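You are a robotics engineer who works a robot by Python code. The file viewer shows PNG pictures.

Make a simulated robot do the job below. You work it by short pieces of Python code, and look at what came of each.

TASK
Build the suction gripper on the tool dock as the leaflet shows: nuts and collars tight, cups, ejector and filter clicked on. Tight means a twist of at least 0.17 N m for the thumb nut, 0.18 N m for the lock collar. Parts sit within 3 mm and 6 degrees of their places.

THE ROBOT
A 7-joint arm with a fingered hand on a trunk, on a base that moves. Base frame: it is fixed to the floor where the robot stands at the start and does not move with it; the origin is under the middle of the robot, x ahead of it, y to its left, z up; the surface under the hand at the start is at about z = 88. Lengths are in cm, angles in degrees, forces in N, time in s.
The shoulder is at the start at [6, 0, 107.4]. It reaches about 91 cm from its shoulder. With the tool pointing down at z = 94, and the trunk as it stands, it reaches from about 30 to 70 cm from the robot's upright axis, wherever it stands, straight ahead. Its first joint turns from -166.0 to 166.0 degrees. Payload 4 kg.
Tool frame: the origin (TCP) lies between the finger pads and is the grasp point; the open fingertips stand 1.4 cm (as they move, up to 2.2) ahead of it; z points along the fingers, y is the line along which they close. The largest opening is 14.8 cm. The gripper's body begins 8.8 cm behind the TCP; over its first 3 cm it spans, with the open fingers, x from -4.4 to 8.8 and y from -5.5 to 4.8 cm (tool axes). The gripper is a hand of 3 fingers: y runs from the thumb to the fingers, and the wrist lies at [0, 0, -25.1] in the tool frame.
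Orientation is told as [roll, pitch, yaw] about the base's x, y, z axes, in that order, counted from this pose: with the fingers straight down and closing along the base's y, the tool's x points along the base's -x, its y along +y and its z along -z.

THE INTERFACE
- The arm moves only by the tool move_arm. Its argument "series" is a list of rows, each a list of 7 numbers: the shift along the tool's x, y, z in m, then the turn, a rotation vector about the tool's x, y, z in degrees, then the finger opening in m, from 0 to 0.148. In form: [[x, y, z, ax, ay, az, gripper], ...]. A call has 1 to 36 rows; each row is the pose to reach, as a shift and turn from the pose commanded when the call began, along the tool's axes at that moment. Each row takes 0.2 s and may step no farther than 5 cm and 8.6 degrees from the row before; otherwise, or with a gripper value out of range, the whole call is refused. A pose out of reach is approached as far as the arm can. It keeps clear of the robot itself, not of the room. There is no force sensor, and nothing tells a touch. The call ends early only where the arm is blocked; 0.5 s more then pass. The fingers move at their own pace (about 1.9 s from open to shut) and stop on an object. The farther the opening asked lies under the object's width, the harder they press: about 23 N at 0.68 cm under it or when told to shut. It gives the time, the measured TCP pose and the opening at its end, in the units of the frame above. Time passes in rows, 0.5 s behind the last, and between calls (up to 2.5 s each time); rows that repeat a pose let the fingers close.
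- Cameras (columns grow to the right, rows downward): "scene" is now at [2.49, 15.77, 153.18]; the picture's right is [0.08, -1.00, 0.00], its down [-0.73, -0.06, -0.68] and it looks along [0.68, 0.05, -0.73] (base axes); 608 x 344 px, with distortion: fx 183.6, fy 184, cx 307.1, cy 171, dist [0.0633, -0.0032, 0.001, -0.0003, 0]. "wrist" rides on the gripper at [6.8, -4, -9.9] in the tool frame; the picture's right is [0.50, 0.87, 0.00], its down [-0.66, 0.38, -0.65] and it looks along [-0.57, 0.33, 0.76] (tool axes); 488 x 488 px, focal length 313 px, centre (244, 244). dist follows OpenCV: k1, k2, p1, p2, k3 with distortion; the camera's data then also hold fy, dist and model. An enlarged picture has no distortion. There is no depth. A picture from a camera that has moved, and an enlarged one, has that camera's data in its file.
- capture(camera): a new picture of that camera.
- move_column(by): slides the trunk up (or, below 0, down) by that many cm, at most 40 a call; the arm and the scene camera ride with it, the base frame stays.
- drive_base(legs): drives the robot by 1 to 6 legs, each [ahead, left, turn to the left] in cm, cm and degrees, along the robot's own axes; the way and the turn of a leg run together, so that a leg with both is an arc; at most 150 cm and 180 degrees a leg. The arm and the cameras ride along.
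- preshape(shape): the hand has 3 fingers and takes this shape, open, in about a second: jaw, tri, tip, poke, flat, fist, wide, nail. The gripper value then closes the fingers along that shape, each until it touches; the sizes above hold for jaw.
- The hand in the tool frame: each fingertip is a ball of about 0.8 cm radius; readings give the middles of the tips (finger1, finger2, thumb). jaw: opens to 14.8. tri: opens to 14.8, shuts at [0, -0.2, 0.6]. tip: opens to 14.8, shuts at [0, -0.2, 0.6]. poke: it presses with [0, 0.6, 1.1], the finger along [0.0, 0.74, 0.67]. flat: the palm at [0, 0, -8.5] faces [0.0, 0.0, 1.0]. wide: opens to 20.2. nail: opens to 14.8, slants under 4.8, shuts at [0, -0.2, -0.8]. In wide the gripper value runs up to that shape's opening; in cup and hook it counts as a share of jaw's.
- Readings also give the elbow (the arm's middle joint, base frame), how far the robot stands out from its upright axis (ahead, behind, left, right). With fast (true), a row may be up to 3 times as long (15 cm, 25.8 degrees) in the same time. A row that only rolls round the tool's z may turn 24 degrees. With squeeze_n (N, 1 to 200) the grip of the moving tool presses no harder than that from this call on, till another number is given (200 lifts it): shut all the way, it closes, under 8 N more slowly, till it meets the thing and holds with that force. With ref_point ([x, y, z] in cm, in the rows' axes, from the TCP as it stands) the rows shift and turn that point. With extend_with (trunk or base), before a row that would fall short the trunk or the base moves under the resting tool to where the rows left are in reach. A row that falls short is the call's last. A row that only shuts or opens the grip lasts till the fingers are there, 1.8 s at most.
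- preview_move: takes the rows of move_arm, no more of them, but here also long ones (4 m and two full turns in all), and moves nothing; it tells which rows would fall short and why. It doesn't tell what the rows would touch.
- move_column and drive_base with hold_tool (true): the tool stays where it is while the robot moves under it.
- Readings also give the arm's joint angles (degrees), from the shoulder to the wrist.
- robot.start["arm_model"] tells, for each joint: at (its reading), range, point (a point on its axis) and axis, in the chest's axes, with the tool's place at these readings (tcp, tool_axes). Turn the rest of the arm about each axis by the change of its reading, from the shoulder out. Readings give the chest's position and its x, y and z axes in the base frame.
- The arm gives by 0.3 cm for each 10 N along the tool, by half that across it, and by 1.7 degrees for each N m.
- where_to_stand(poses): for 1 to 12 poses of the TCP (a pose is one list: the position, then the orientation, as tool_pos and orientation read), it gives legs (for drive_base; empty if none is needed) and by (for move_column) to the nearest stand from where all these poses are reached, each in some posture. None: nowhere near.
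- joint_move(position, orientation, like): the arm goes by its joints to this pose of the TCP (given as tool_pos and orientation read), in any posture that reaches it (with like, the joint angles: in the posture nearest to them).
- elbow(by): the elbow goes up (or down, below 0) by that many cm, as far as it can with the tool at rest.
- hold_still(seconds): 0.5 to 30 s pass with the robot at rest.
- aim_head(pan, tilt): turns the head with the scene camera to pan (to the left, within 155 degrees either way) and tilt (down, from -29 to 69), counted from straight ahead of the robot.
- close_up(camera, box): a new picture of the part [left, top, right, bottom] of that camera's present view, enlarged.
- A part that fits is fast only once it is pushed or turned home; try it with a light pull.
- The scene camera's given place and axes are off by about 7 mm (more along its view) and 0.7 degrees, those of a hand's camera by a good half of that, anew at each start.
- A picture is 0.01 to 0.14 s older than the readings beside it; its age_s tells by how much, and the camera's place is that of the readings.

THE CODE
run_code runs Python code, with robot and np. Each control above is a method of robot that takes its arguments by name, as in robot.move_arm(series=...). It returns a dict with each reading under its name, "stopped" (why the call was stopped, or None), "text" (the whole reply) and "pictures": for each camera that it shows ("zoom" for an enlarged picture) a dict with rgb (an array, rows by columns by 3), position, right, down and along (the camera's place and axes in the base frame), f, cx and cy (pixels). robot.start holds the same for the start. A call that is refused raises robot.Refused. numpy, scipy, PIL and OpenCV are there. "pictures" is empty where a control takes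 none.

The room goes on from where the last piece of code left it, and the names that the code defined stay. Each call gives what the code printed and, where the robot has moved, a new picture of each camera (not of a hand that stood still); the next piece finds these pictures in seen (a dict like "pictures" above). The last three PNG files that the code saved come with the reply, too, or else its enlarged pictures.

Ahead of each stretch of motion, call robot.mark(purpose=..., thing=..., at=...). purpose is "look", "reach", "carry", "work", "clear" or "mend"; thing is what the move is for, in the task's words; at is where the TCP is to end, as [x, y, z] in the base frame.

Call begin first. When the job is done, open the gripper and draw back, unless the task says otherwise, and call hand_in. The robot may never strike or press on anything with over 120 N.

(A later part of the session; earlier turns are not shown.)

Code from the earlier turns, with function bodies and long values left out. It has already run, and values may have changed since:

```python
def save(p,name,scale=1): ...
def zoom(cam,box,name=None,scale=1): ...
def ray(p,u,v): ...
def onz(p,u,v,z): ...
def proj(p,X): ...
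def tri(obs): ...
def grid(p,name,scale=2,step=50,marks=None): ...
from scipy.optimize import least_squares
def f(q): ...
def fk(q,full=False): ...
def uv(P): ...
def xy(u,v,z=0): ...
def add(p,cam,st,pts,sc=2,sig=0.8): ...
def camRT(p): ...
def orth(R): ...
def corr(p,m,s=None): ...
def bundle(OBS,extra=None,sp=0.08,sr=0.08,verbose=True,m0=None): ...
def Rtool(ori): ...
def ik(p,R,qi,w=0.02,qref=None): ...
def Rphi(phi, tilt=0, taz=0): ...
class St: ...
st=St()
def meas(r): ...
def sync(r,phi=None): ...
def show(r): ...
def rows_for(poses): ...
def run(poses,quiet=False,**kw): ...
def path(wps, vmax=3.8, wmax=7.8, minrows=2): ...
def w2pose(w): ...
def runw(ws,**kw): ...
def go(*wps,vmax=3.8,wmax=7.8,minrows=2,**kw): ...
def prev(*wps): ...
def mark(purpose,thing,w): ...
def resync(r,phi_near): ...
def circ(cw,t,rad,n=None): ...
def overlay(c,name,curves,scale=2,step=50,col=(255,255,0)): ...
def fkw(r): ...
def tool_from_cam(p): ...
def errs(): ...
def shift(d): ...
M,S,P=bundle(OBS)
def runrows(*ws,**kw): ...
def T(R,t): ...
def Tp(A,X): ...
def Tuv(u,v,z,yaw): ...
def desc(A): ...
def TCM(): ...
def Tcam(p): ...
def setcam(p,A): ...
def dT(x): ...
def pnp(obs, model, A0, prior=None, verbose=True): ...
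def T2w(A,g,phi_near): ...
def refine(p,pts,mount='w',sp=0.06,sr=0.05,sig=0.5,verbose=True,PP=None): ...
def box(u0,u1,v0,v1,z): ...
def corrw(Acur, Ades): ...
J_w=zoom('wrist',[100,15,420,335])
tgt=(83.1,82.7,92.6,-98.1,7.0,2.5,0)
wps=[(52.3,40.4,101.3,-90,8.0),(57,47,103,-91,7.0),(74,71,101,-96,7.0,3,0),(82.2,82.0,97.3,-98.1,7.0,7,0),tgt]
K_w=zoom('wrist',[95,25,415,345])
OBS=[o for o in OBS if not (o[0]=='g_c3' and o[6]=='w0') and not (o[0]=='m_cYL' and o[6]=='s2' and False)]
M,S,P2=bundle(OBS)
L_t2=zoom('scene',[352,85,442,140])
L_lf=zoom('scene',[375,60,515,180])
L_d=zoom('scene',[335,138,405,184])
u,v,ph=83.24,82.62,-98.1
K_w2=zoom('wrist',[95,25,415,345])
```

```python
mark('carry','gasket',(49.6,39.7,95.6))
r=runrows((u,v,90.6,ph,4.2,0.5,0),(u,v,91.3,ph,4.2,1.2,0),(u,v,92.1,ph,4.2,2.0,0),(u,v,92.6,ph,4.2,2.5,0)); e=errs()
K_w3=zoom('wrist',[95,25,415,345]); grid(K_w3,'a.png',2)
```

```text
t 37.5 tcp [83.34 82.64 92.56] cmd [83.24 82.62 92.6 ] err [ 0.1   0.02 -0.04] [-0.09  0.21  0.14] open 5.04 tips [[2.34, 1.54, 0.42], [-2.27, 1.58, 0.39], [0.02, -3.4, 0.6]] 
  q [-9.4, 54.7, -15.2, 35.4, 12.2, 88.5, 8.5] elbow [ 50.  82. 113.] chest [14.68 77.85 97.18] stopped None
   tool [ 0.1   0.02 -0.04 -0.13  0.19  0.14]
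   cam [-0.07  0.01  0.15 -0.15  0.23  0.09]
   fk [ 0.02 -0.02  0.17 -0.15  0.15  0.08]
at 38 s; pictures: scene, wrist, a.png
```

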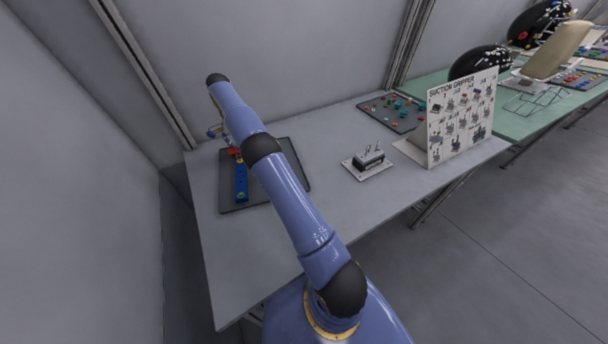

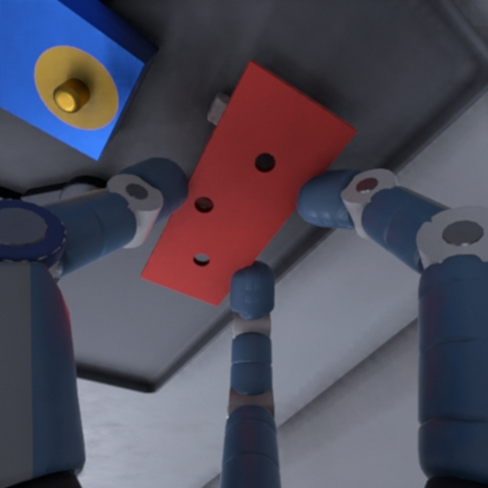

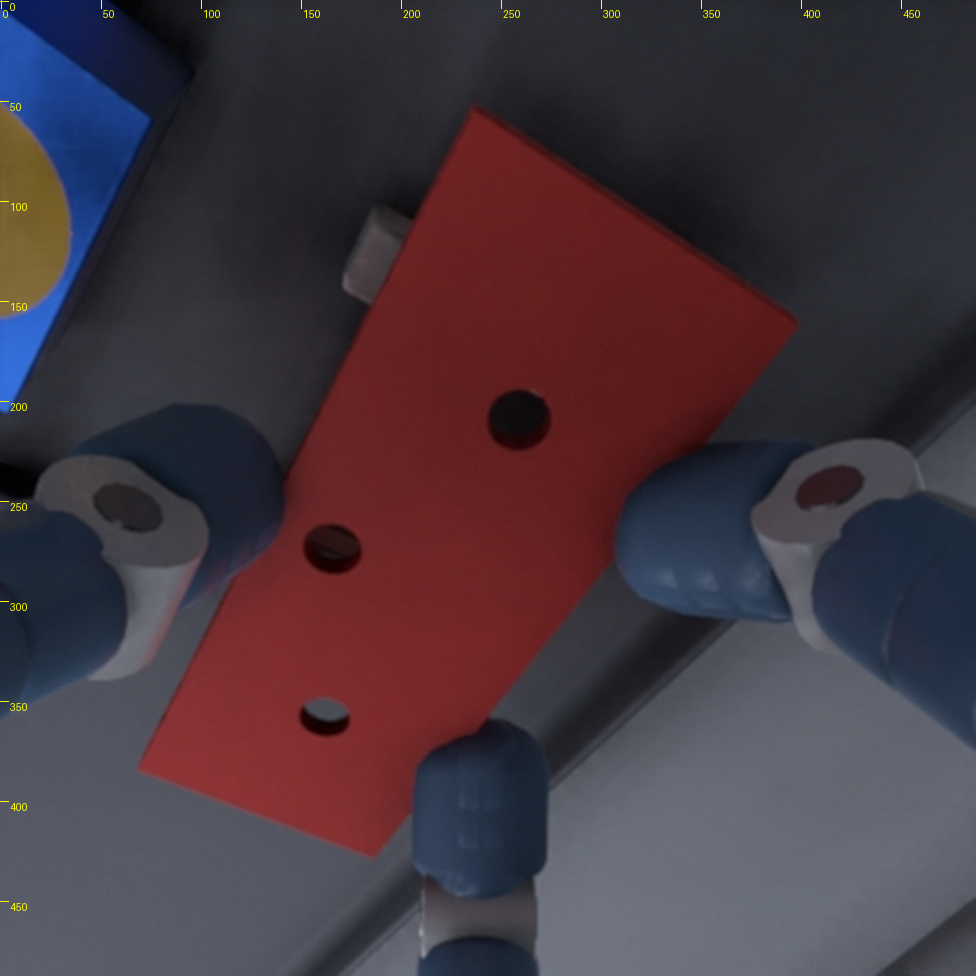

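```python
GK=dict(c4=(2,-5,0),c1=(-2,-5,0),c2=(-2,5,0),c3=(2,5,0),h1=(0,-2.6,0),h2=(0,2.6,0),hP=(1.12,0,0))
A=Tuv(82.30,82.78,89.87,171.9)
for n in GK: print(n,Tp(np.linalg.inv(A),P['g_'+n]).round(2))
GK=dict(c4=(2,-4.98,0),c1=(-2,-4.98,0),c2=(-2,4.98,0),c3=(2,4.98,0),h1=(0,-2.59,0),h2=(0,2.59,0),hP=(1.12,0,0))
cg=corr(K_w3,M['w'])
Ag=pnp([(cg,dict(c4=(473,108),c1=(799,325),c2=(376,857),c3=(139,768),h1=(519,420),hP=(332,549),h2=(325,717)))],GK,Tuv(82.3,82.8,92.2,171.9))
print(desc(Ag))
def inhand(c,A): return np.linalg.inv(Tcam(c)@np.linalg.inv(TCM()))@A
Hg=inhand(cg,Ag); print(Hg.round(3))
AU,AV,AY=50.665,39.69,-0.1
w=T2w(Tuv(AU,AV,101.0,AY)@np.linalg.inv(Hg),4.2,-270); print(w.round(2))
wps=[(82.4,82.3,97.3,-101,4.2,7,0),(74,72,101,-150,4.2,3,0),(54,46,103,-255,4.2,w[5],w[6]),(w[0],w[1]+0.3,102.3,w[3],4.2,w[5],w[6]),w]
ws=path(wps); print(len(ws))
print(robot.preview_move(series=[[float(x) for x in w] for w in rows_for([w2pose(w) for w in ws])])['text'])
```

```text
c4 [ 2.   -4.96 -0.01]
c1 [-2.   -4.98 -0.  ]
c2 [-2.    5.   -0.03]
c3 [ 1.97  5.05 -0.17]
h1 [ 0.01 -2.6  -0.  ]
h2 [ 0.01  2.57 -0.  ]
hP [ 1.11 -0.   -0.  ]
  pnp res [-0.2, 0.4, 0.4, -0.1, 0.0, 0.2, -0.4, 0.3, -0.2, 0.1, -0.2, -0.6, 0.5, -0.4]
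pos [82.415 82.715 92.324] yaw 172.09 zaxis tilt(u,v) [-3.41  1.76]
[[-0.002 -1.     0.025 -0.025]
 [-1.     0.001 -0.024 -0.78 ]
 [ 0.024 -0.025 -0.999  0.399]
 [ 0.     0.     0.     1.   ]]
[  49.88   39.68  101.38 -270.19    4.2     1.35   -1.44]
25
every row is in reach
fingertips at the last pose, as now bent (base frame): [[54.0, 28.3, 101.0], [54.8, 32.9, 100.9], [59.4, 29.7, 100.9]]
at 38 s; pictures: scene, wrist
```

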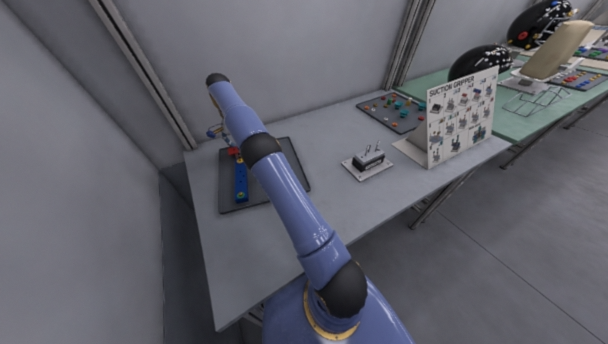

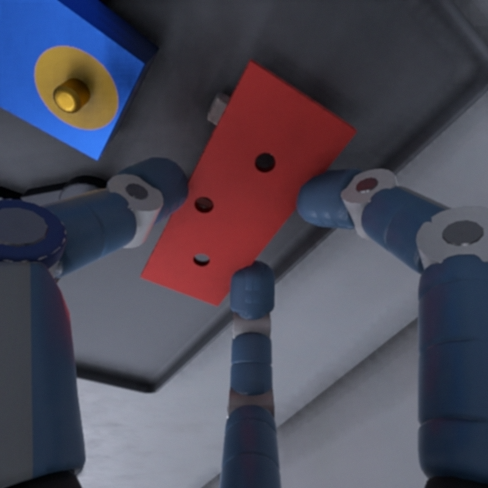

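```python
r=runw(ws); e=errs()
N_w=zoom('wrist',[95,25,415,345]); grid(N_w,'a.png',2)
```

```text
t 43.2 tcp [ 49.65  39.56 101.44] cmd [ 49.88  39.68 101.38] err [-0.23 -0.12  0.06] [-0.48 -0.06  0.16] open 4.97 tips [[2.32, 1.62, 0.41], [-2.42, 1.51, 0.39], [0.0, -3.47, 0.57]] 
  q [12.8, 29.1, -60.2, 79.2, 25.8, 83.6, 108.2] elbow [ 37.  71. 125.] chest [14.57 77.81 96.92] stopped None
   tool [-0.23 -0.12  0.06 -0.47 -0.15  0.16]
   cam [-0.19 -0.2   0.04 -0.28 -0.04  0.31]
   fk [-0.25 -0.18 -0.05 -0.39 -0.05  0.21]
at 43 s; pictures: scene, wrist, a.png
```

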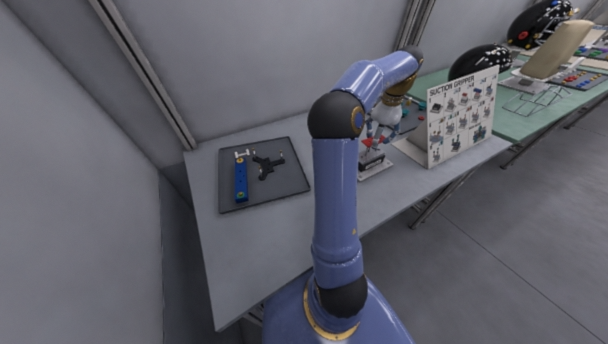

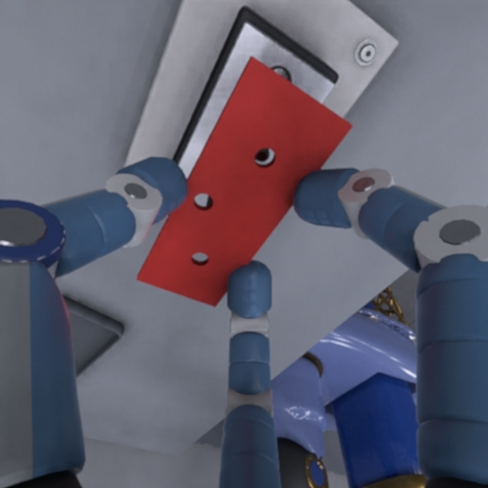

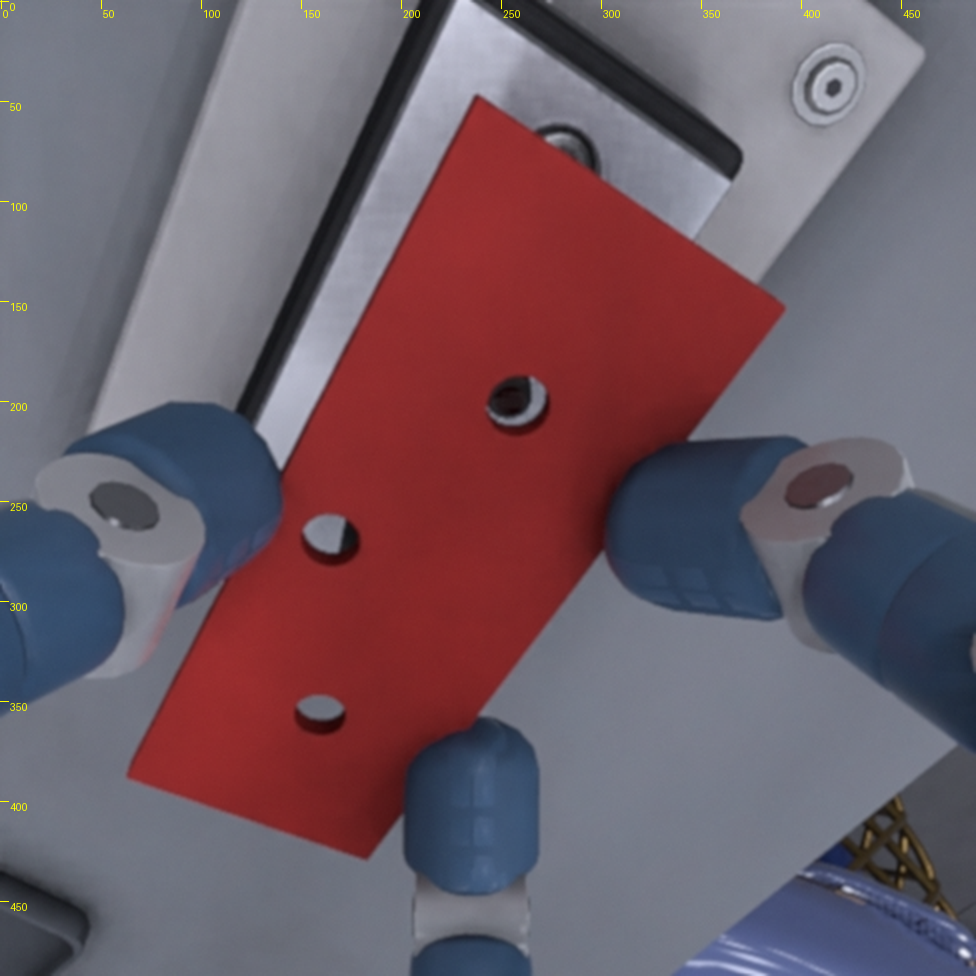

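```python
cn=refine(N_w,dict(d_sFR=(833,88),a_FR=(732,181)))
Ag=pnp([(cn,dict(c4=(476,95),c1=(786,309),c2=(367,859),c3=(127,775),h1=(517,405),hP=(331,539),h2=(320,714)))],GK,Tuv(AU,AV,101,0))
print(desc(Ag)); print(inhand(cn,Ag).round(3))
overlay(cn,'a.png',[circ(cn,P['a_tR'],.18,[0,0,1]),circ(cn,P['a_tR']-[0,0,.15],.27,[0,0,1]),circ(cn,P['a_tL'],.27,[0,0,1]),circ(cn,P['a_tP'],.27,[0,0,1]),circ(cn,Tp(Ag,GK['h1']),.34,[0,0,1])])
N_s=zoom('scene',[340,125,410,175]); grid(N_s,'b.png',2)
```

```text
cam shift [ 0.167  0.01  -0.009] [-0.03 -0.02  0.01] res [ 0.7 -0.5 -0.9  0.3]
  pnp res [0.2, 0.5, 0.2, -0.3, 0.6, 0.3, -0.5, -0.0, -0.0, 0.2, -0.7, -0.4, 0.2, -0.4]
pos [ 50.717  39.458 100.893] yaw -0.73 zaxis tilt(u,v) [-2.38 -3.46]
[[ 0.016 -0.996  0.09   0.011]
 [-1.    -0.014  0.017 -0.844]
 [-0.016 -0.091 -0.996  0.534]
 [ 0.     0.     0.     1.   ]]
at 43 s; pictures: a.png, b.png
```

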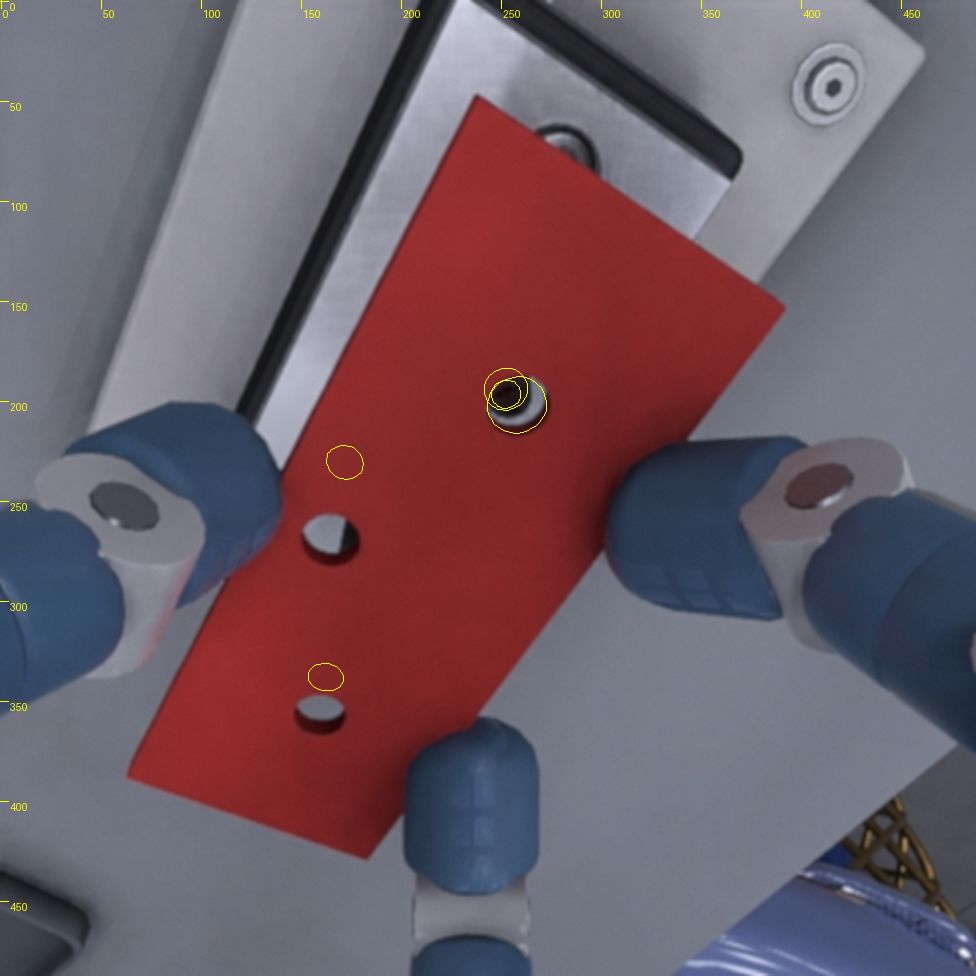

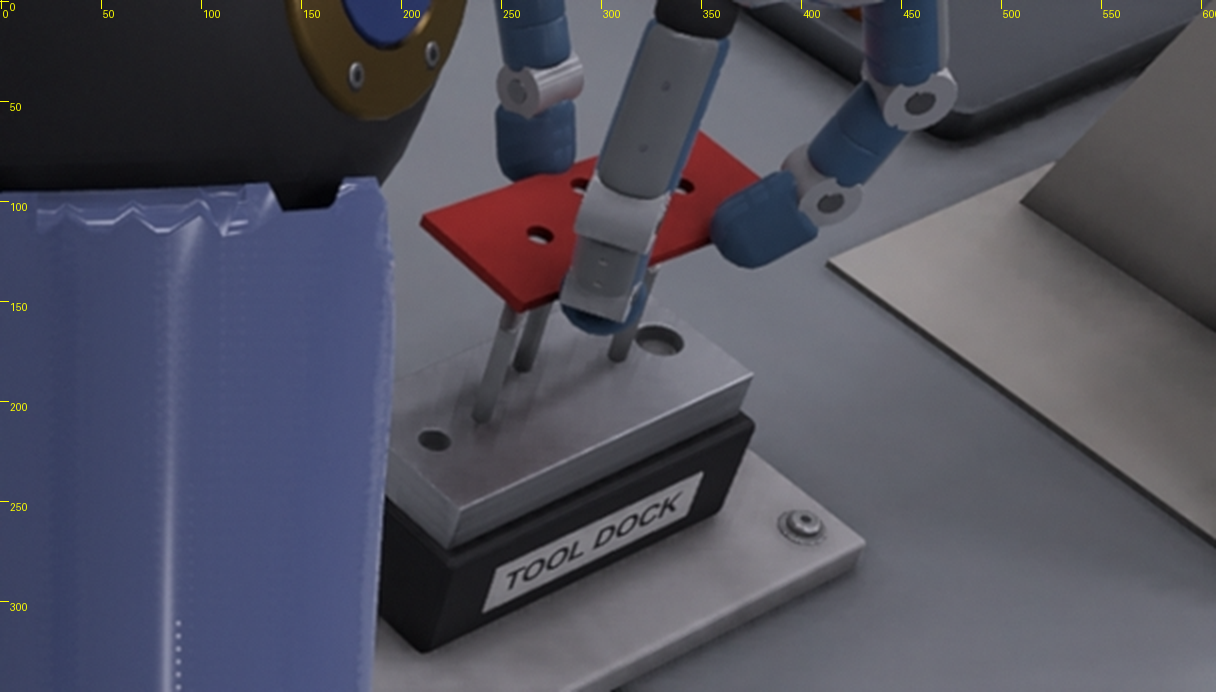

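```python
N2=zoom('wrist',[225,116,305,196]); grid(N2,'a.png',2)
c2=setcam(N2,Tcam(cn))
overlay(c2,'b.png',[circ(cn,P['a_tR'],.18,[0,0,1]),circ(cn,P['a_tR']-[0,0,.15],.27,[0,0,1]),circ(cn,Tp(Ag,GK['h1']),.34,Ag[:3,2]),circ(cn,Tp(Ag,np.array(GK['h1'])-[0,0,.35]),.34,Ag[:3,2])])
```

```text
at 43 s; pictures: a.png, b.png
```

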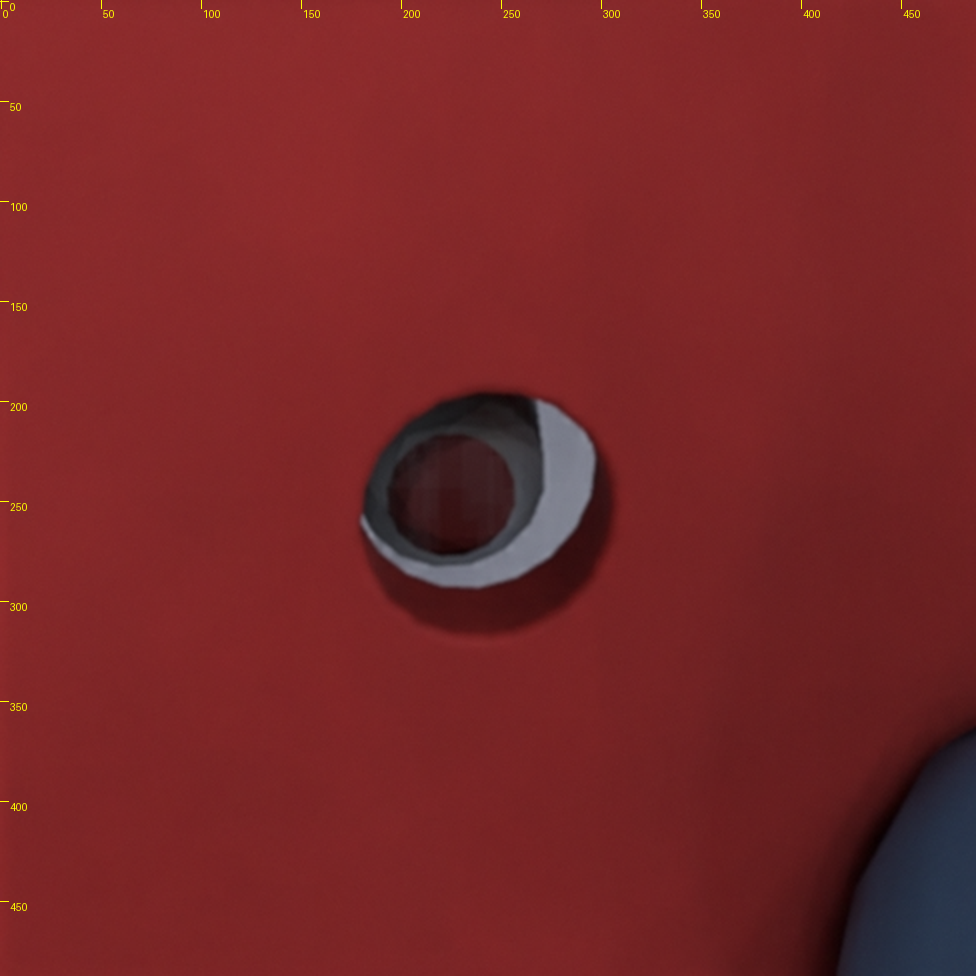

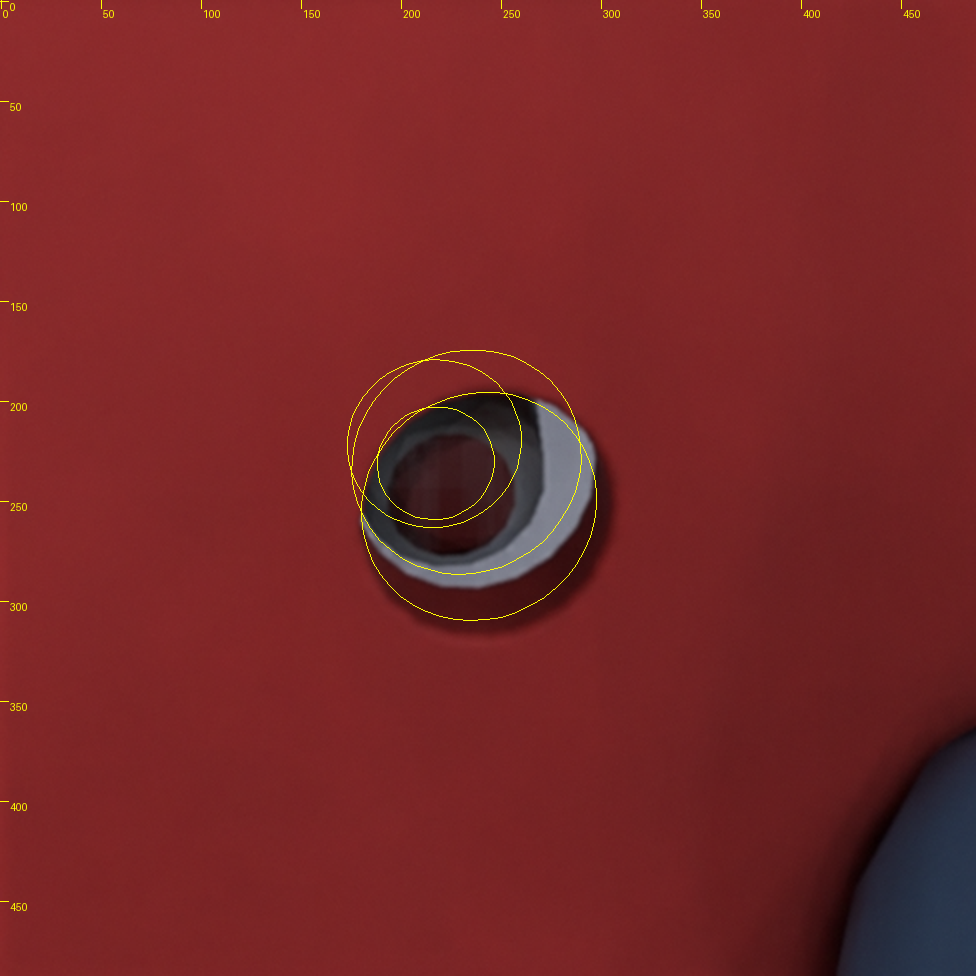

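```python
_ray,_proj=ray,proj
def ray(p,u,v): return _ray(p,u+.5,v+.5)
def proj(p,X): return _proj(p,X)-.5
add(J_w,'w','w6',dict(d_sBL=(877,134),a_FL=(381,31),a_BL=(751,288),a_BR=(335,828),a_FR=(73,725),a_sh=(515,274),a_tL=(427,652),a_tP=(401,759),a_tR=(208,952)))
add(N_w,'w','w8',dict(d_sFR=(833,88),a_FR=(732,181)))
add(N2,'w','w8',dict(a_tR=(451,494)),sig=2.5)
add(L_d,'s','s7',dict(d_sBL=(250,365),d_sFL=(473,580),d_sFR=(893,374),d_lTL=(557,429),d_lBL=(543,475),d_lTR=(784,322),d_lBR=(766,370),a_FL=(520,361),a_FR=(837,216),a_BL=(392,251),a_sh=(491,289),a_bh=(735,180),a_tL=(589,108),a_tP=(621,99),a_tR=(742,43)))
add(N_s,'s','s8',dict(d_sFR=(806,517),d_lTL=(497,568),d_lBL=(483,613),d_lTR=(703,472),d_lBR=(685,518),a_FL=(458,510),a_FR=(754,373),a_sh=(434,440),a_bh=(660,340)))
def extra(P,M,S):
    r=[]
    for a,b in [('tL','tR'),('tL','FL'),('tR','FR'),('tL','BL'),('tR','BR'),('tL','sh'),('tR','FL'),('tL','FR'),('tP','FL'),('tP','FR'),('tP','BL'),('FL','FR'),('FL','BL'),('tR','BL')]:
        r.append((np.linalg.norm(P['a_'+a]-P['a_'+b])-np.linalg.norm(P['p_'+a]-P['p_'+b]))/0.02)
    for a in ('FR','BL','BR'): r.append((P['a_'+a][2]-P['a_FL'][2])/0.02); r.append((P['p_'+a][2]-P['p_FL'][2])/0.02)
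    return r
OBS.append(('a_BR',L_d,707/2-.5,115/2-.5,2.0,'s','s7'))
M,S,P2=bundle(OBS,extra); P.update(P2)
for s in S: print(s,S[s].round(2))
for n in sorted(P):
    if n[0] in 'ad': print(n,uv(P[n]).round(2))
cn=corr(N_w,M['w'],S['w8']); c2=corr(N2,M['w'],S['w8'])
Ag=pnp([(cn,dict(c4=(476,95),c1=(786,309),c2=(367,859),c3=(127,775),h1=(517,405),hP=(331,539),h2=(320,714))),(c2,dict(h1=(487,513)))],GK,Tuv(AU,AV,101,0))
print(desc(Ag))
```

```text
rms 0.41 []
{'s': [-0.12, 0.25, -0.66, 0.06, 0.13, -0.16], 'w': [-0.11, -0.01, 0.51, 0.09, -0.34, -0.02]}
s0 [-0.01  0.02 -0.02  0.01  0.03  0.02]
w0 [ 0.02 -0.01 -0.04 -0.06  0.01  0.01]
s1 [-0.04  0.02 -0.   -0.01  0.05  0.02]
s2 [ 0.   -0.    0.03 -0.02  0.   -0.01]
w2 [-0.04  0.04  0.01  0.02  0.01  0.01]
s3 [ 0.   -0.01 -0.   -0.01 -0.02 -0.02]
w3 [ 0.03  0.02 -0.04  0.05 -0.02 -0.09]
w4 [ 0.04 -0.    0.01 -0.01  0.05  0.05]
w5 [-0.06 -0.11 -0.03  0.02 -0.   -0.01]
w7 [ 0.01  0.06  0.01  0.   -0.   -0.01]
w6 [-0.01  0.01  0.08 -0.01  0.01  0.02]
w8 [ 0.06 -0.02 -0.01 -0.01  0.   -0.01]
s7 [-0.01 -0.02  0.   -0.01 -0.02  0.01]
s8 [ 0.01 -0.02  0.01 -0.01 -0.01 -0.  ]
a_BL [53.03 45.23 94.74]
a_BR [53.03 34.1  94.75]
a_FL [48.13 45.24 94.75]
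a_FR [48.14 34.08 94.75]
a_bh [48.   39.29 98.33]
a_sh [50.57 43.97 94.76]
a_tL [ 50.6   42.27 100.  ]
a_tP [51.67 39.66 98.47]
a_tR [ 50.59  37.08 100.01]
d_bp [50.55 35.38 94.3 ]
d_lBL [47.45 43.67 90.43]
d_lBR [47.5  35.64 90.37]
d_lTL [47.51 43.67 92.15]
d_lTR [47.52 35.63 92.17]
d_sBL [55.15 47.23 89.73]
d_sBR [55.15 32.05 89.69]
d_sFL [45.95 47.24 89.73]
d_sFR [45.94 32.07 89.77]
d_sp [50.54 43.94 94.27]
  pnp res [0.9, 0.7, 0.7, -0.2, 0.7, 0.2, -0.4, 0.2, 0.4, 0.4, -0.4, -0.2, 0.4, -0.3, -0.6, -0.2]
pos [ 50.677  39.422 100.895] yaw -0.71 zaxis tilt(u,v) [-2.44 -3.44]
at 43 s; pictures: none, as the robot has not moved
```

```python
AU,AV,AY=50.595,39.675,-0.1
w=corrw(Ag,Tuv(AU,AV,100.55,AY)); print(w.round(2))
r=go(w); e=errs()
N_w=zoom('wrist',[95,25,415,345]); grid(N_w,'a.png',2)
N2=zoom('wrist',[225,116,305,196]); grid(N2,'b.png',2)
```

```text
[  49.81   39.95  101.05 -269.58    4.2    -1.05   -4.9 ]
t 44.1 tcp [ 49.7   39.79 101.09] cmd [ 49.81  39.95 101.05] err [-0.11 -0.16  0.04] [-0.21  0.05  0.18] open 4.97 tips [[2.32, 1.62, 0.41], [-2.4, 1.49, 0.37], [0.0, -3.47, 0.57]] 
  q [8.2, 28.5, -62.0, 81.6, 22.1, 80.3, 110.1] elbow [ 37.  72. 126.] chest [14.56 77.82 96.92] stopped None
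   tool [-0.11 -0.16  0.04 -0.21  0.01  0.18]
   cam [-0.05 -0.08 -0.02 -0.09  0.23  0.2 ]
   fk [-0.13 -0.08 -0.03 -0.2   0.17  0.17]
at 44 s; pictures: scene, wrist, a.png, b.png
```

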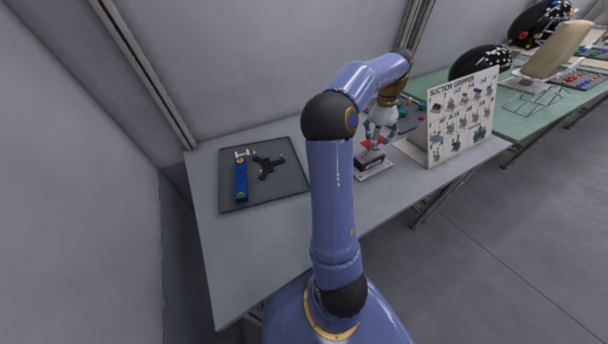

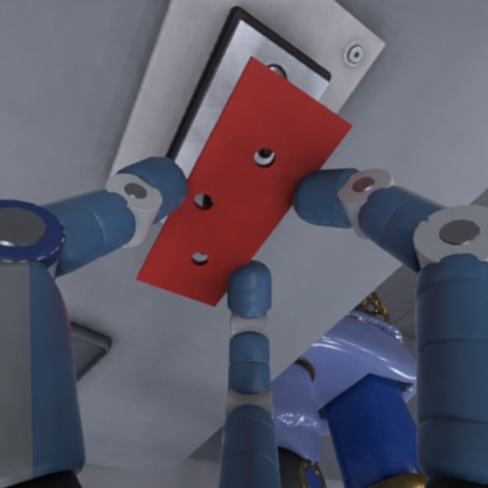

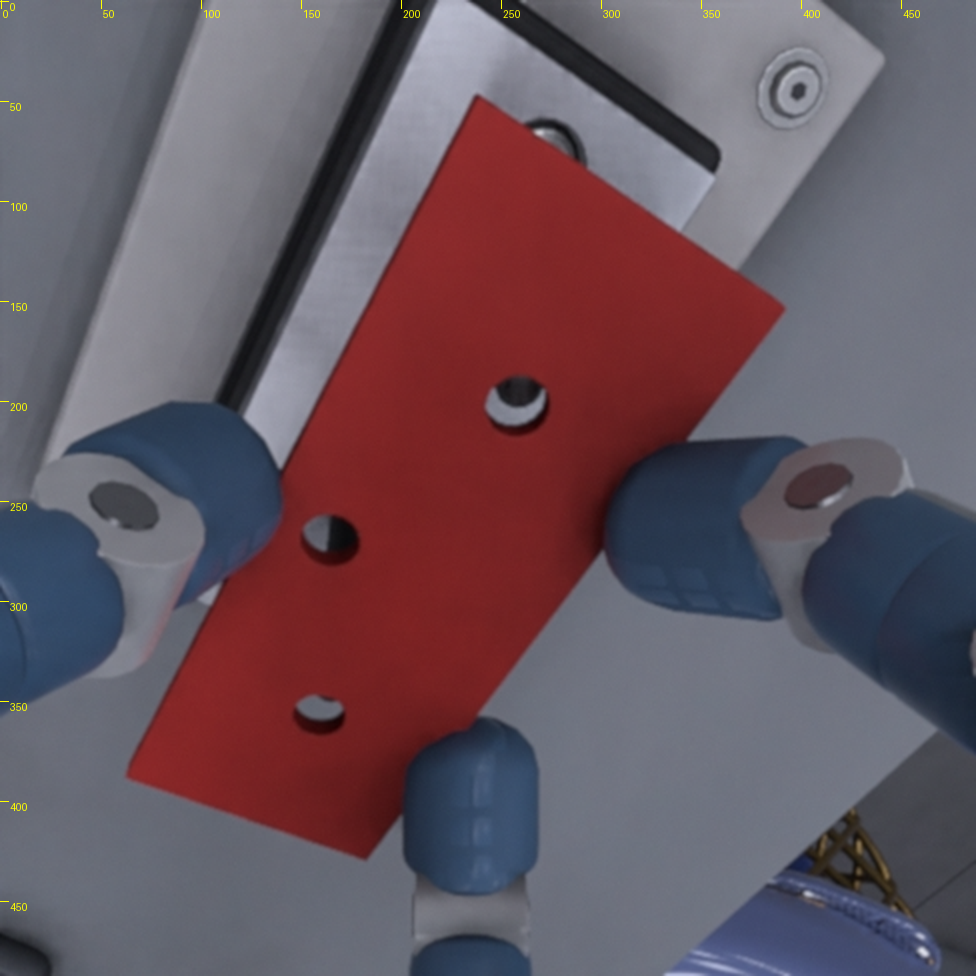

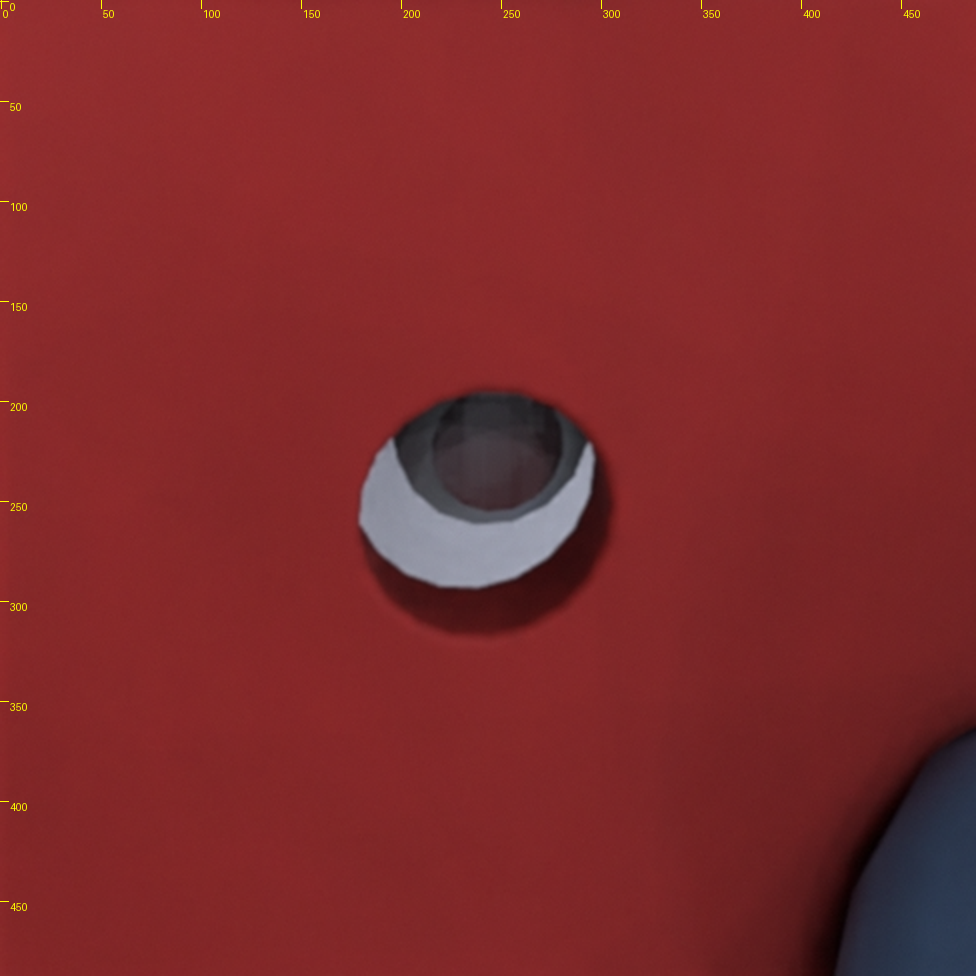

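```python
def refine2(obs,mount='w',sp=0.06,sr=0.05,verbose=True):
    cs=[corr(p,M[mount]) for p,_,_ in obs]
    def f(x): return np.r_[np.concatenate([((proj(corr(c,np.zeros(6),x),np.array([P[n] for n in pts]))-(np.array(list(pts.values()))/2-.5))/sig).ravel() for c,(_,pts,sig) in zip(cs,obs)]),x[:3]/sp,x[3:]/sr]
    s=least_squares(f,np.zeros(6))
    if verbose: print('  cam shift',uv(s.x[:3]).round(3),s.x[3:].round(2),'res',s.fun[:-6].round(1))
    return [corr(c,np.zeros(6),s.x) for c in cs]
cn,c2=refine2([(N_w,dict(d_sFR=(798,91),a_FR=(714,176)),0.6),(N2,dict(a_tR=(496,451)),1.5)])
Ag=pnp([(cn,dict(c4=(476,95),c1=(786,309),c2=(366,860),c3=(126,775),h1=(517,405),hP=(331,539),h2=(319,714))),(c2,dict(h1=(486,513)))],GK,Tuv(AU,AV,100.5,0))
print(desc(Ag))
w=corrw(Ag,Tuv(AU,AV,100.5,AY)); print(w.round(2),(w-st.w).round(2))
if np.linalg.norm(w[:2]-st.w[:2])<0.16:
    ws=[np.r_[w[:2],w[2]-dz,w[3:]] for dz in (0,0.1,0.3,0.55,0.9,1.3)]
    r=runw(ws); e=errs()
    N_w=zoom('wrist',[95,25,415,345]); grid(N_w,'a.png',2)
```

```text
cam shift [ 0.011 -0.079  0.018] [-0.01  0.03 -0.01] res [-0.1  0.1  1.9  0.5 -0.8 -0.4]
  pnp res [0.9, 0.6, 0.6, -0.0, 0.8, 0.1, -0.4, 0.2, 0.3, 0.4, -0.6, -0.3, 0.6, -0.2, -0.6, -0.2]
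pos [ 50.674  39.717 100.509] yaw -0.30 zaxis tilt(u,v) [ 0.42 -0.27]
[  49.73   39.91  101.04 -269.4     4.2    -0.61   -5.17] [-0.08 -0.04 -0.02  0.18  0.    0.44 -0.28]
t 45.6 tcp [49.75 39.82 99.66] cmd [49.73 39.91 99.74] err [ 0.03 -0.09 -0.08] [-0.11  0.15 -0.1 ] open 5.02 tips [[2.32, 1.62, 0.41], [-2.4, 1.49, 0.37], [0.0, -3.47, 0.57]] 
  q [7.9, 28.4, -61.8, 84.1, 22.5, 77.6, 109.7] elbow [ 38.  72. 126.] chest [14.57 77.81 96.92] stopped None
   tool [ 0.03 -0.09 -0.08 -0.14  0.13 -0.1 ]
   cam [-0.05 -0.17  0.11 -0.02  0.08 -0.06]
   fk [-0.15 -0.15  0.   -0.14  0.09 -0.13]
at 46 s; pictures: scene, wrist, a.png
```

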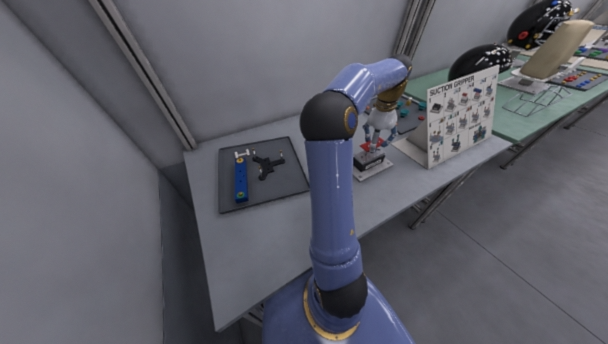

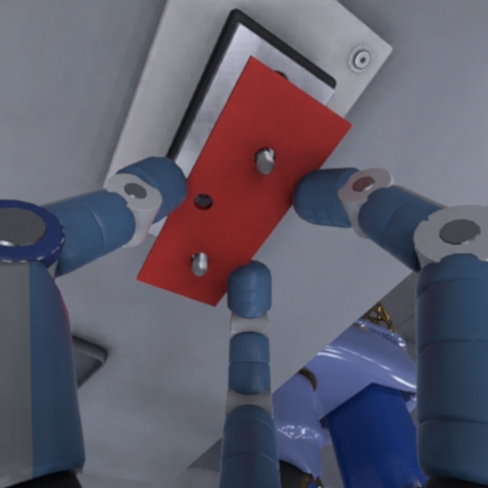

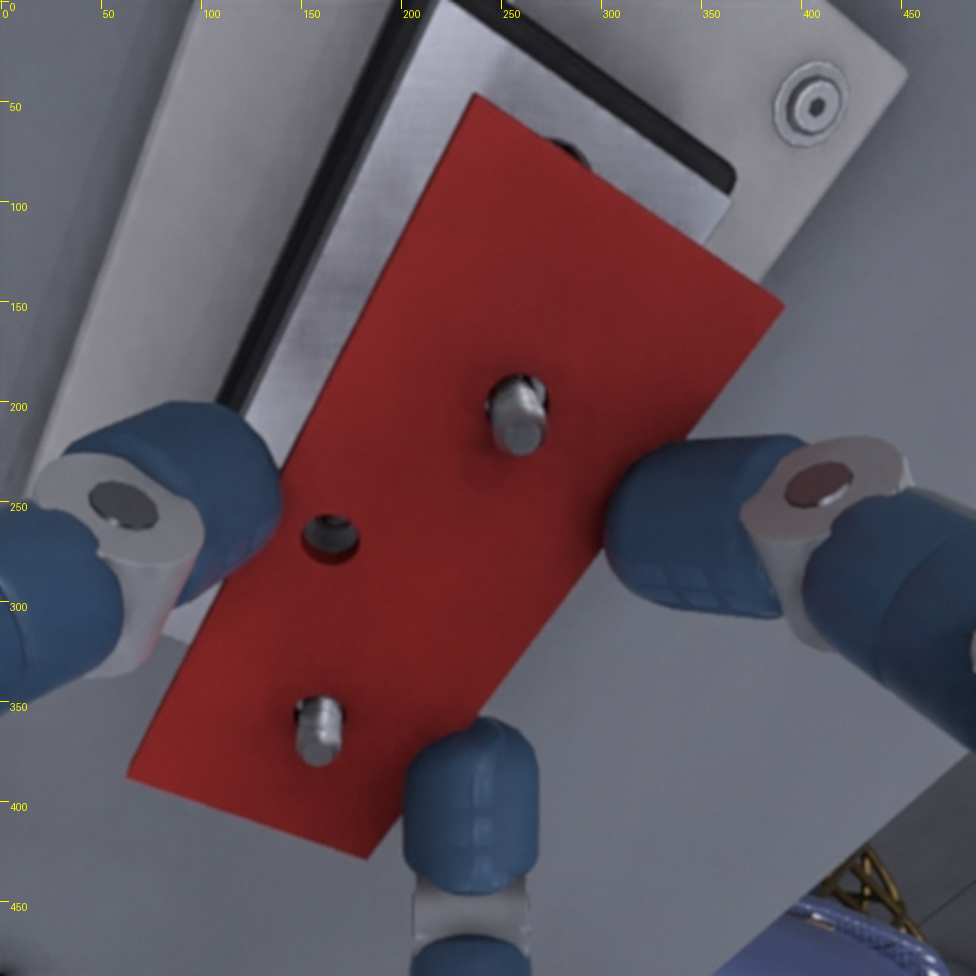

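```python
w=st.w.copy()
ws=[np.r_[w[:2],z,w[3:]] for z in (99.4,99.0,98.6,98.0,97.3,96.7,96.3,96.2)]
r=runw(ws)
mark('clear','gasket',(w[0],w[1],98.5))
w=st.w.copy(); w[4]=7.2
w2=w.copy(); w2[2]+=0.8; w3=w.copy(); w3[2]+=2.0; w3[5:]*=0.6
r=runw([w,w,w2,w3]); e=errs()
N_w=zoom('wrist',[95,5,415,325]); grid(N_w,'a.png',2)
N_s=zoom('scene',[340,130,410,180]); grid(N_s,'b.png',2)
O_tray=zoom('scene',[220,140,300,212]); grid(O_tray,'c.png',2)
```

```text
t 47.6 tcp [49.69 39.82 96.15] cmd [49.73 39.91 96.2 ] err [-0.04 -0.09 -0.05] [-0.11  0.15 -0.1 ] open 5.05 tips [[2.39, 1.54, 0.46], [-2.4, 1.49, 0.37], [0.0, -3.47, 0.57]] 
  q [7.4, 29.5, -60.8, 89.4, 23.7, 71.8, 108.8] elbow [ 38.  72. 126.] chest [14.57 77.81 96.92] stopped None
t 49.9 tcp [49.52 39.89 98.32] cmd [49.73 39.91 98.2 ] err [-0.21 -0.02  0.12] [-0.12 -0.08 -0.06] open 7.11 tips [[3.73, 2.26, 0.66], [-3.79, 2.22, 0.56], [0.01, -4.36, 0.57]] 
  q [10.0, 29.4, -60.1, 84.8, 24.3, 77.6, 108.4] elbow [ 38.  71. 125.] chest [14.57 77.81 96.92] stopped None
   tool [-0.21 -0.02  0.12 -0.1  -0.1  -0.06]
   cam [-0.04 -0.08  0.22 -0.05 -0.05  0.04]
   fk [-0.08 -0.03  0.06 -0.06 -0.14 -0.02]
at 50 s; pictures: scene, wrist, a.png, b.png, c.png
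```

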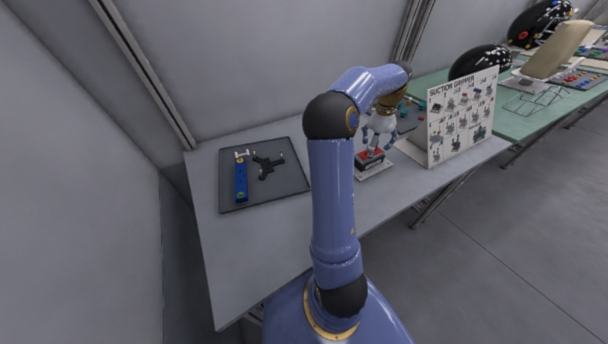

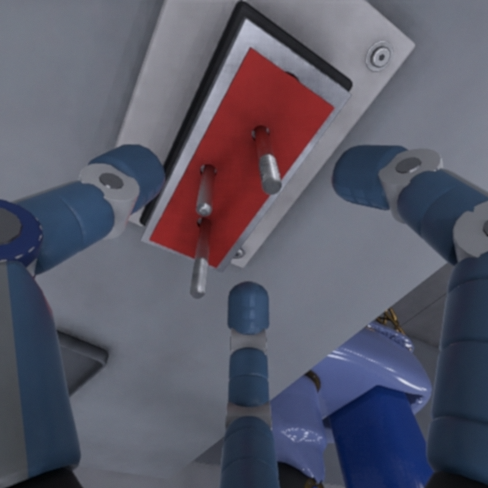

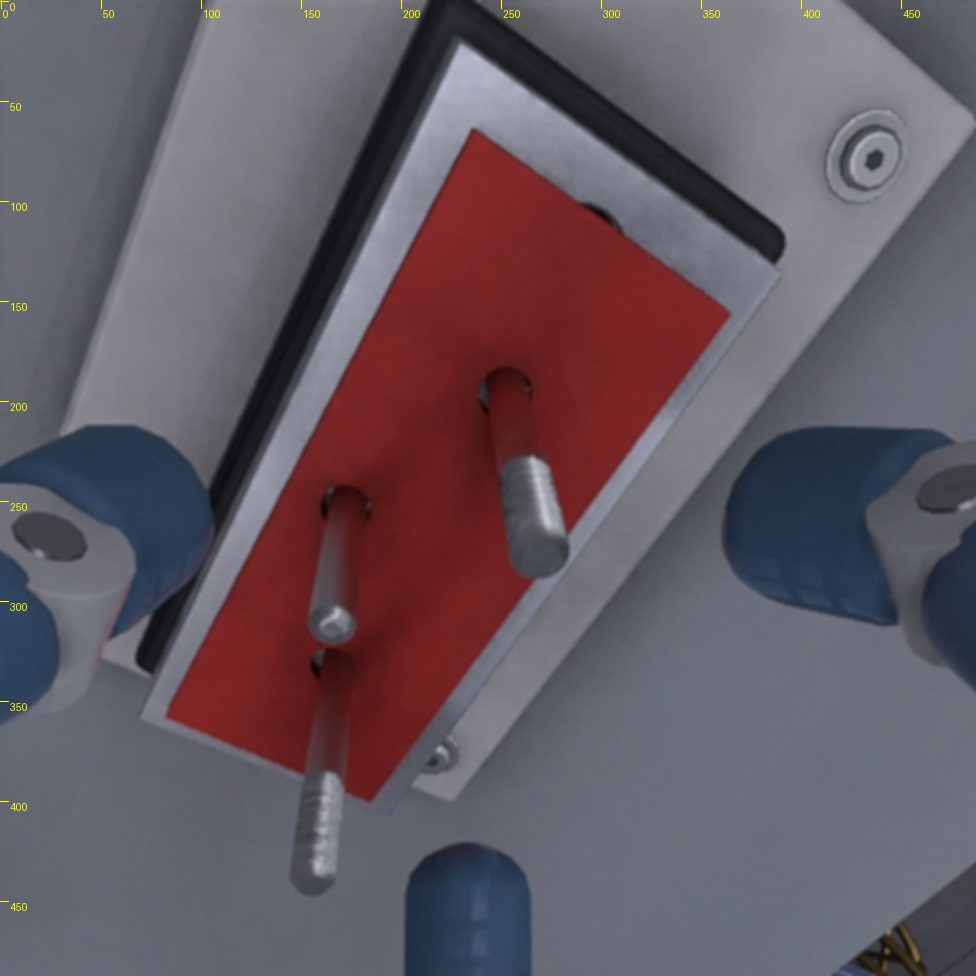

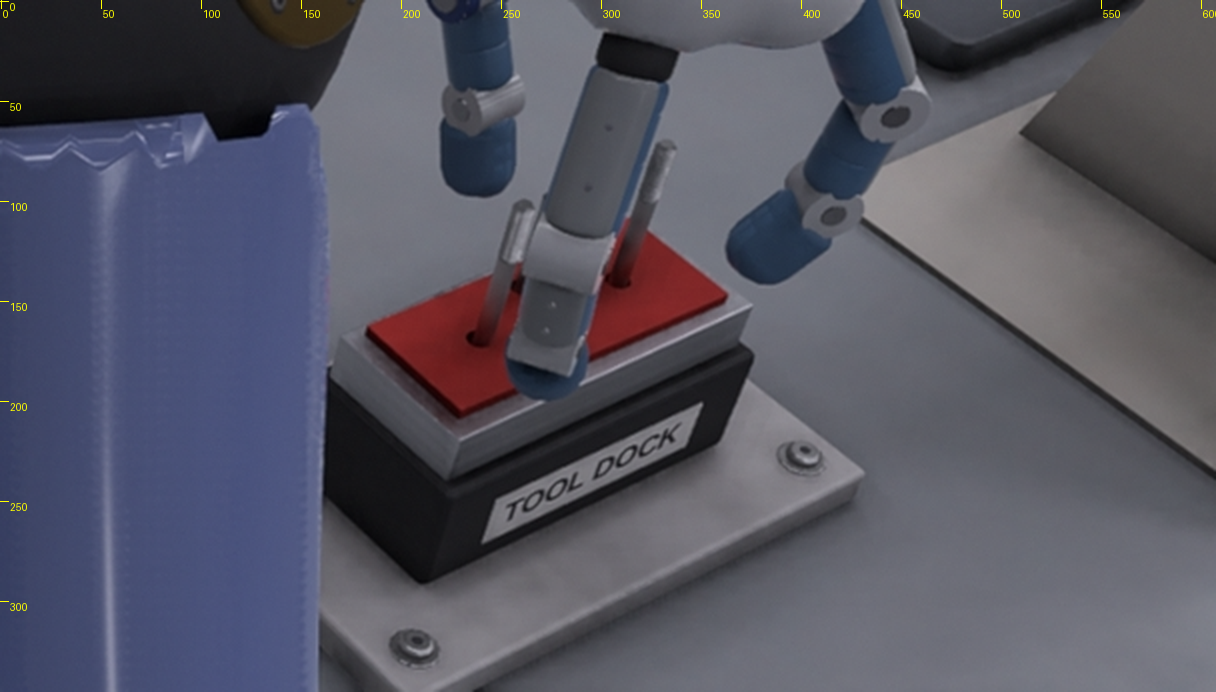

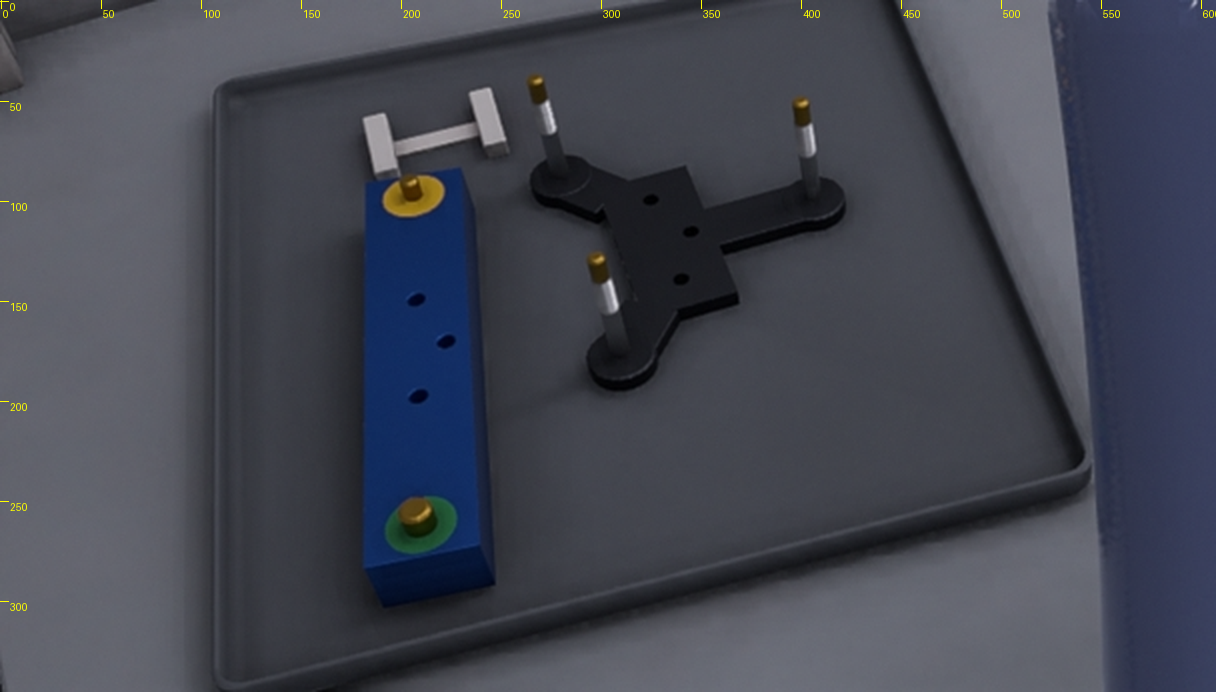

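```python
add(N_w,'w','w9',dict(d_sFR=(874,159),a_FR=(781,274),a_BR=(459,38),a_BL=(140,717),a_tR=(538,558),a_tP=(331,628),a_tL=(312,880),d_sFL=(433,760)))
M,S,P2=bundle(OBS,extra); P.update(P2); print(S['w9'].round(2))
for n in sorted(P):
    if n[0] in 'mf' or n[:3]=='a_t': print(n,uv(P[n]).round(2))
c=corr(N_w,M['w'],S['w9'])
print(desc(pnp([(c,dict(c4=(473,128),c1=(731,314),c2=(371,803),c3=(165,715)))],GK,Tuv(AU,AV,95.1,0))))
mark('reach','manifold',(67.67,86.42,90.6))
r=go((49.8,40.3,101.6,-269,7.2),(53,47,103,-258,7.2),(65.5,80,99.5,-203,7.2),(67.67,86.3,95,-195.8,7.2),(67.67,86.42,93.2,-195.8,7.2)); e=errs()
O_w=zoom('wrist',[50,0,430,380]); grid(O_w,'a.png',2)
```

```text
rms 0.42 []
{'s': [-0.13, 0.27, -0.68, 0.07, 0.13, -0.17], 'w': [-0.1, -0.03, 0.5, 0.07, -0.36, -0.03]}
[-0.   -0.04 -0.05  0.   -0.02 -0.07]
a_tL [50.6  42.27 99.98]
a_tP [51.67 39.69 98.48]
a_tR [ 50.6   37.1  100.01]
f_h1 [72.99 75.98 89.37]
f_h2 [67.88 76.65 89.34]
f_hP [70.31 75.22 89.35]
f_tA [76.47 78.77 94.83]
f_tB [69.56 69.71 94.86]
f_tC [65.2  80.27 94.84]
m_cGL [58.66 91.96 91.05]
m_cGR [57.56 88.15 91.02]
m_cYL [78.21 86.53 91.17]
m_cYR [77.16 82.7  91.03]
m_hG [65.36 88.07 91.13]
m_hP [67.56 86.31 91.13]
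m_hY [70.36 86.67 91.16]
m_nG [59.41 89.72 91.95]
m_nY [76.3  84.95 92.04]
  pnp res [-0.0, 0.1, 0.0, -0.1, 0.1, 0.0, -0.2, -0.1]
pos [50.601 39.746 95.106] yaw -0.97 zaxis tilt(u,v) [ 0.78 -0.44]
t 53.5 tcp [67.6  86.31 93.17] cmd [67.67 86.42 93.2 ] err [-0.07 -0.11 -0.03] [-0.36 -0.05  0.15] open 7.11 tips [[3.73, 2.26, 0.66], [-3.79, 2.22, 0.56], [0.01, -4.36, 0.57]] 
  q [-36.5, 26.2, -35.6, 88.8, 15.5, 70.1, 103.9] elbow [ 36.  87. 126.] chest [14.57 77.81 96.93] stopped None
   tool [-0.07 -0.11 -0.03 -0.34 -0.11  0.15]
   cam [ 0.05 -0.2  -0.02 -0.32 -0.03  0.16]
   fk [-0.1  -0.17 -0.13 -0.35 -0.    0.11]
at 53 s; pictures: scene, wrist, a.png
```

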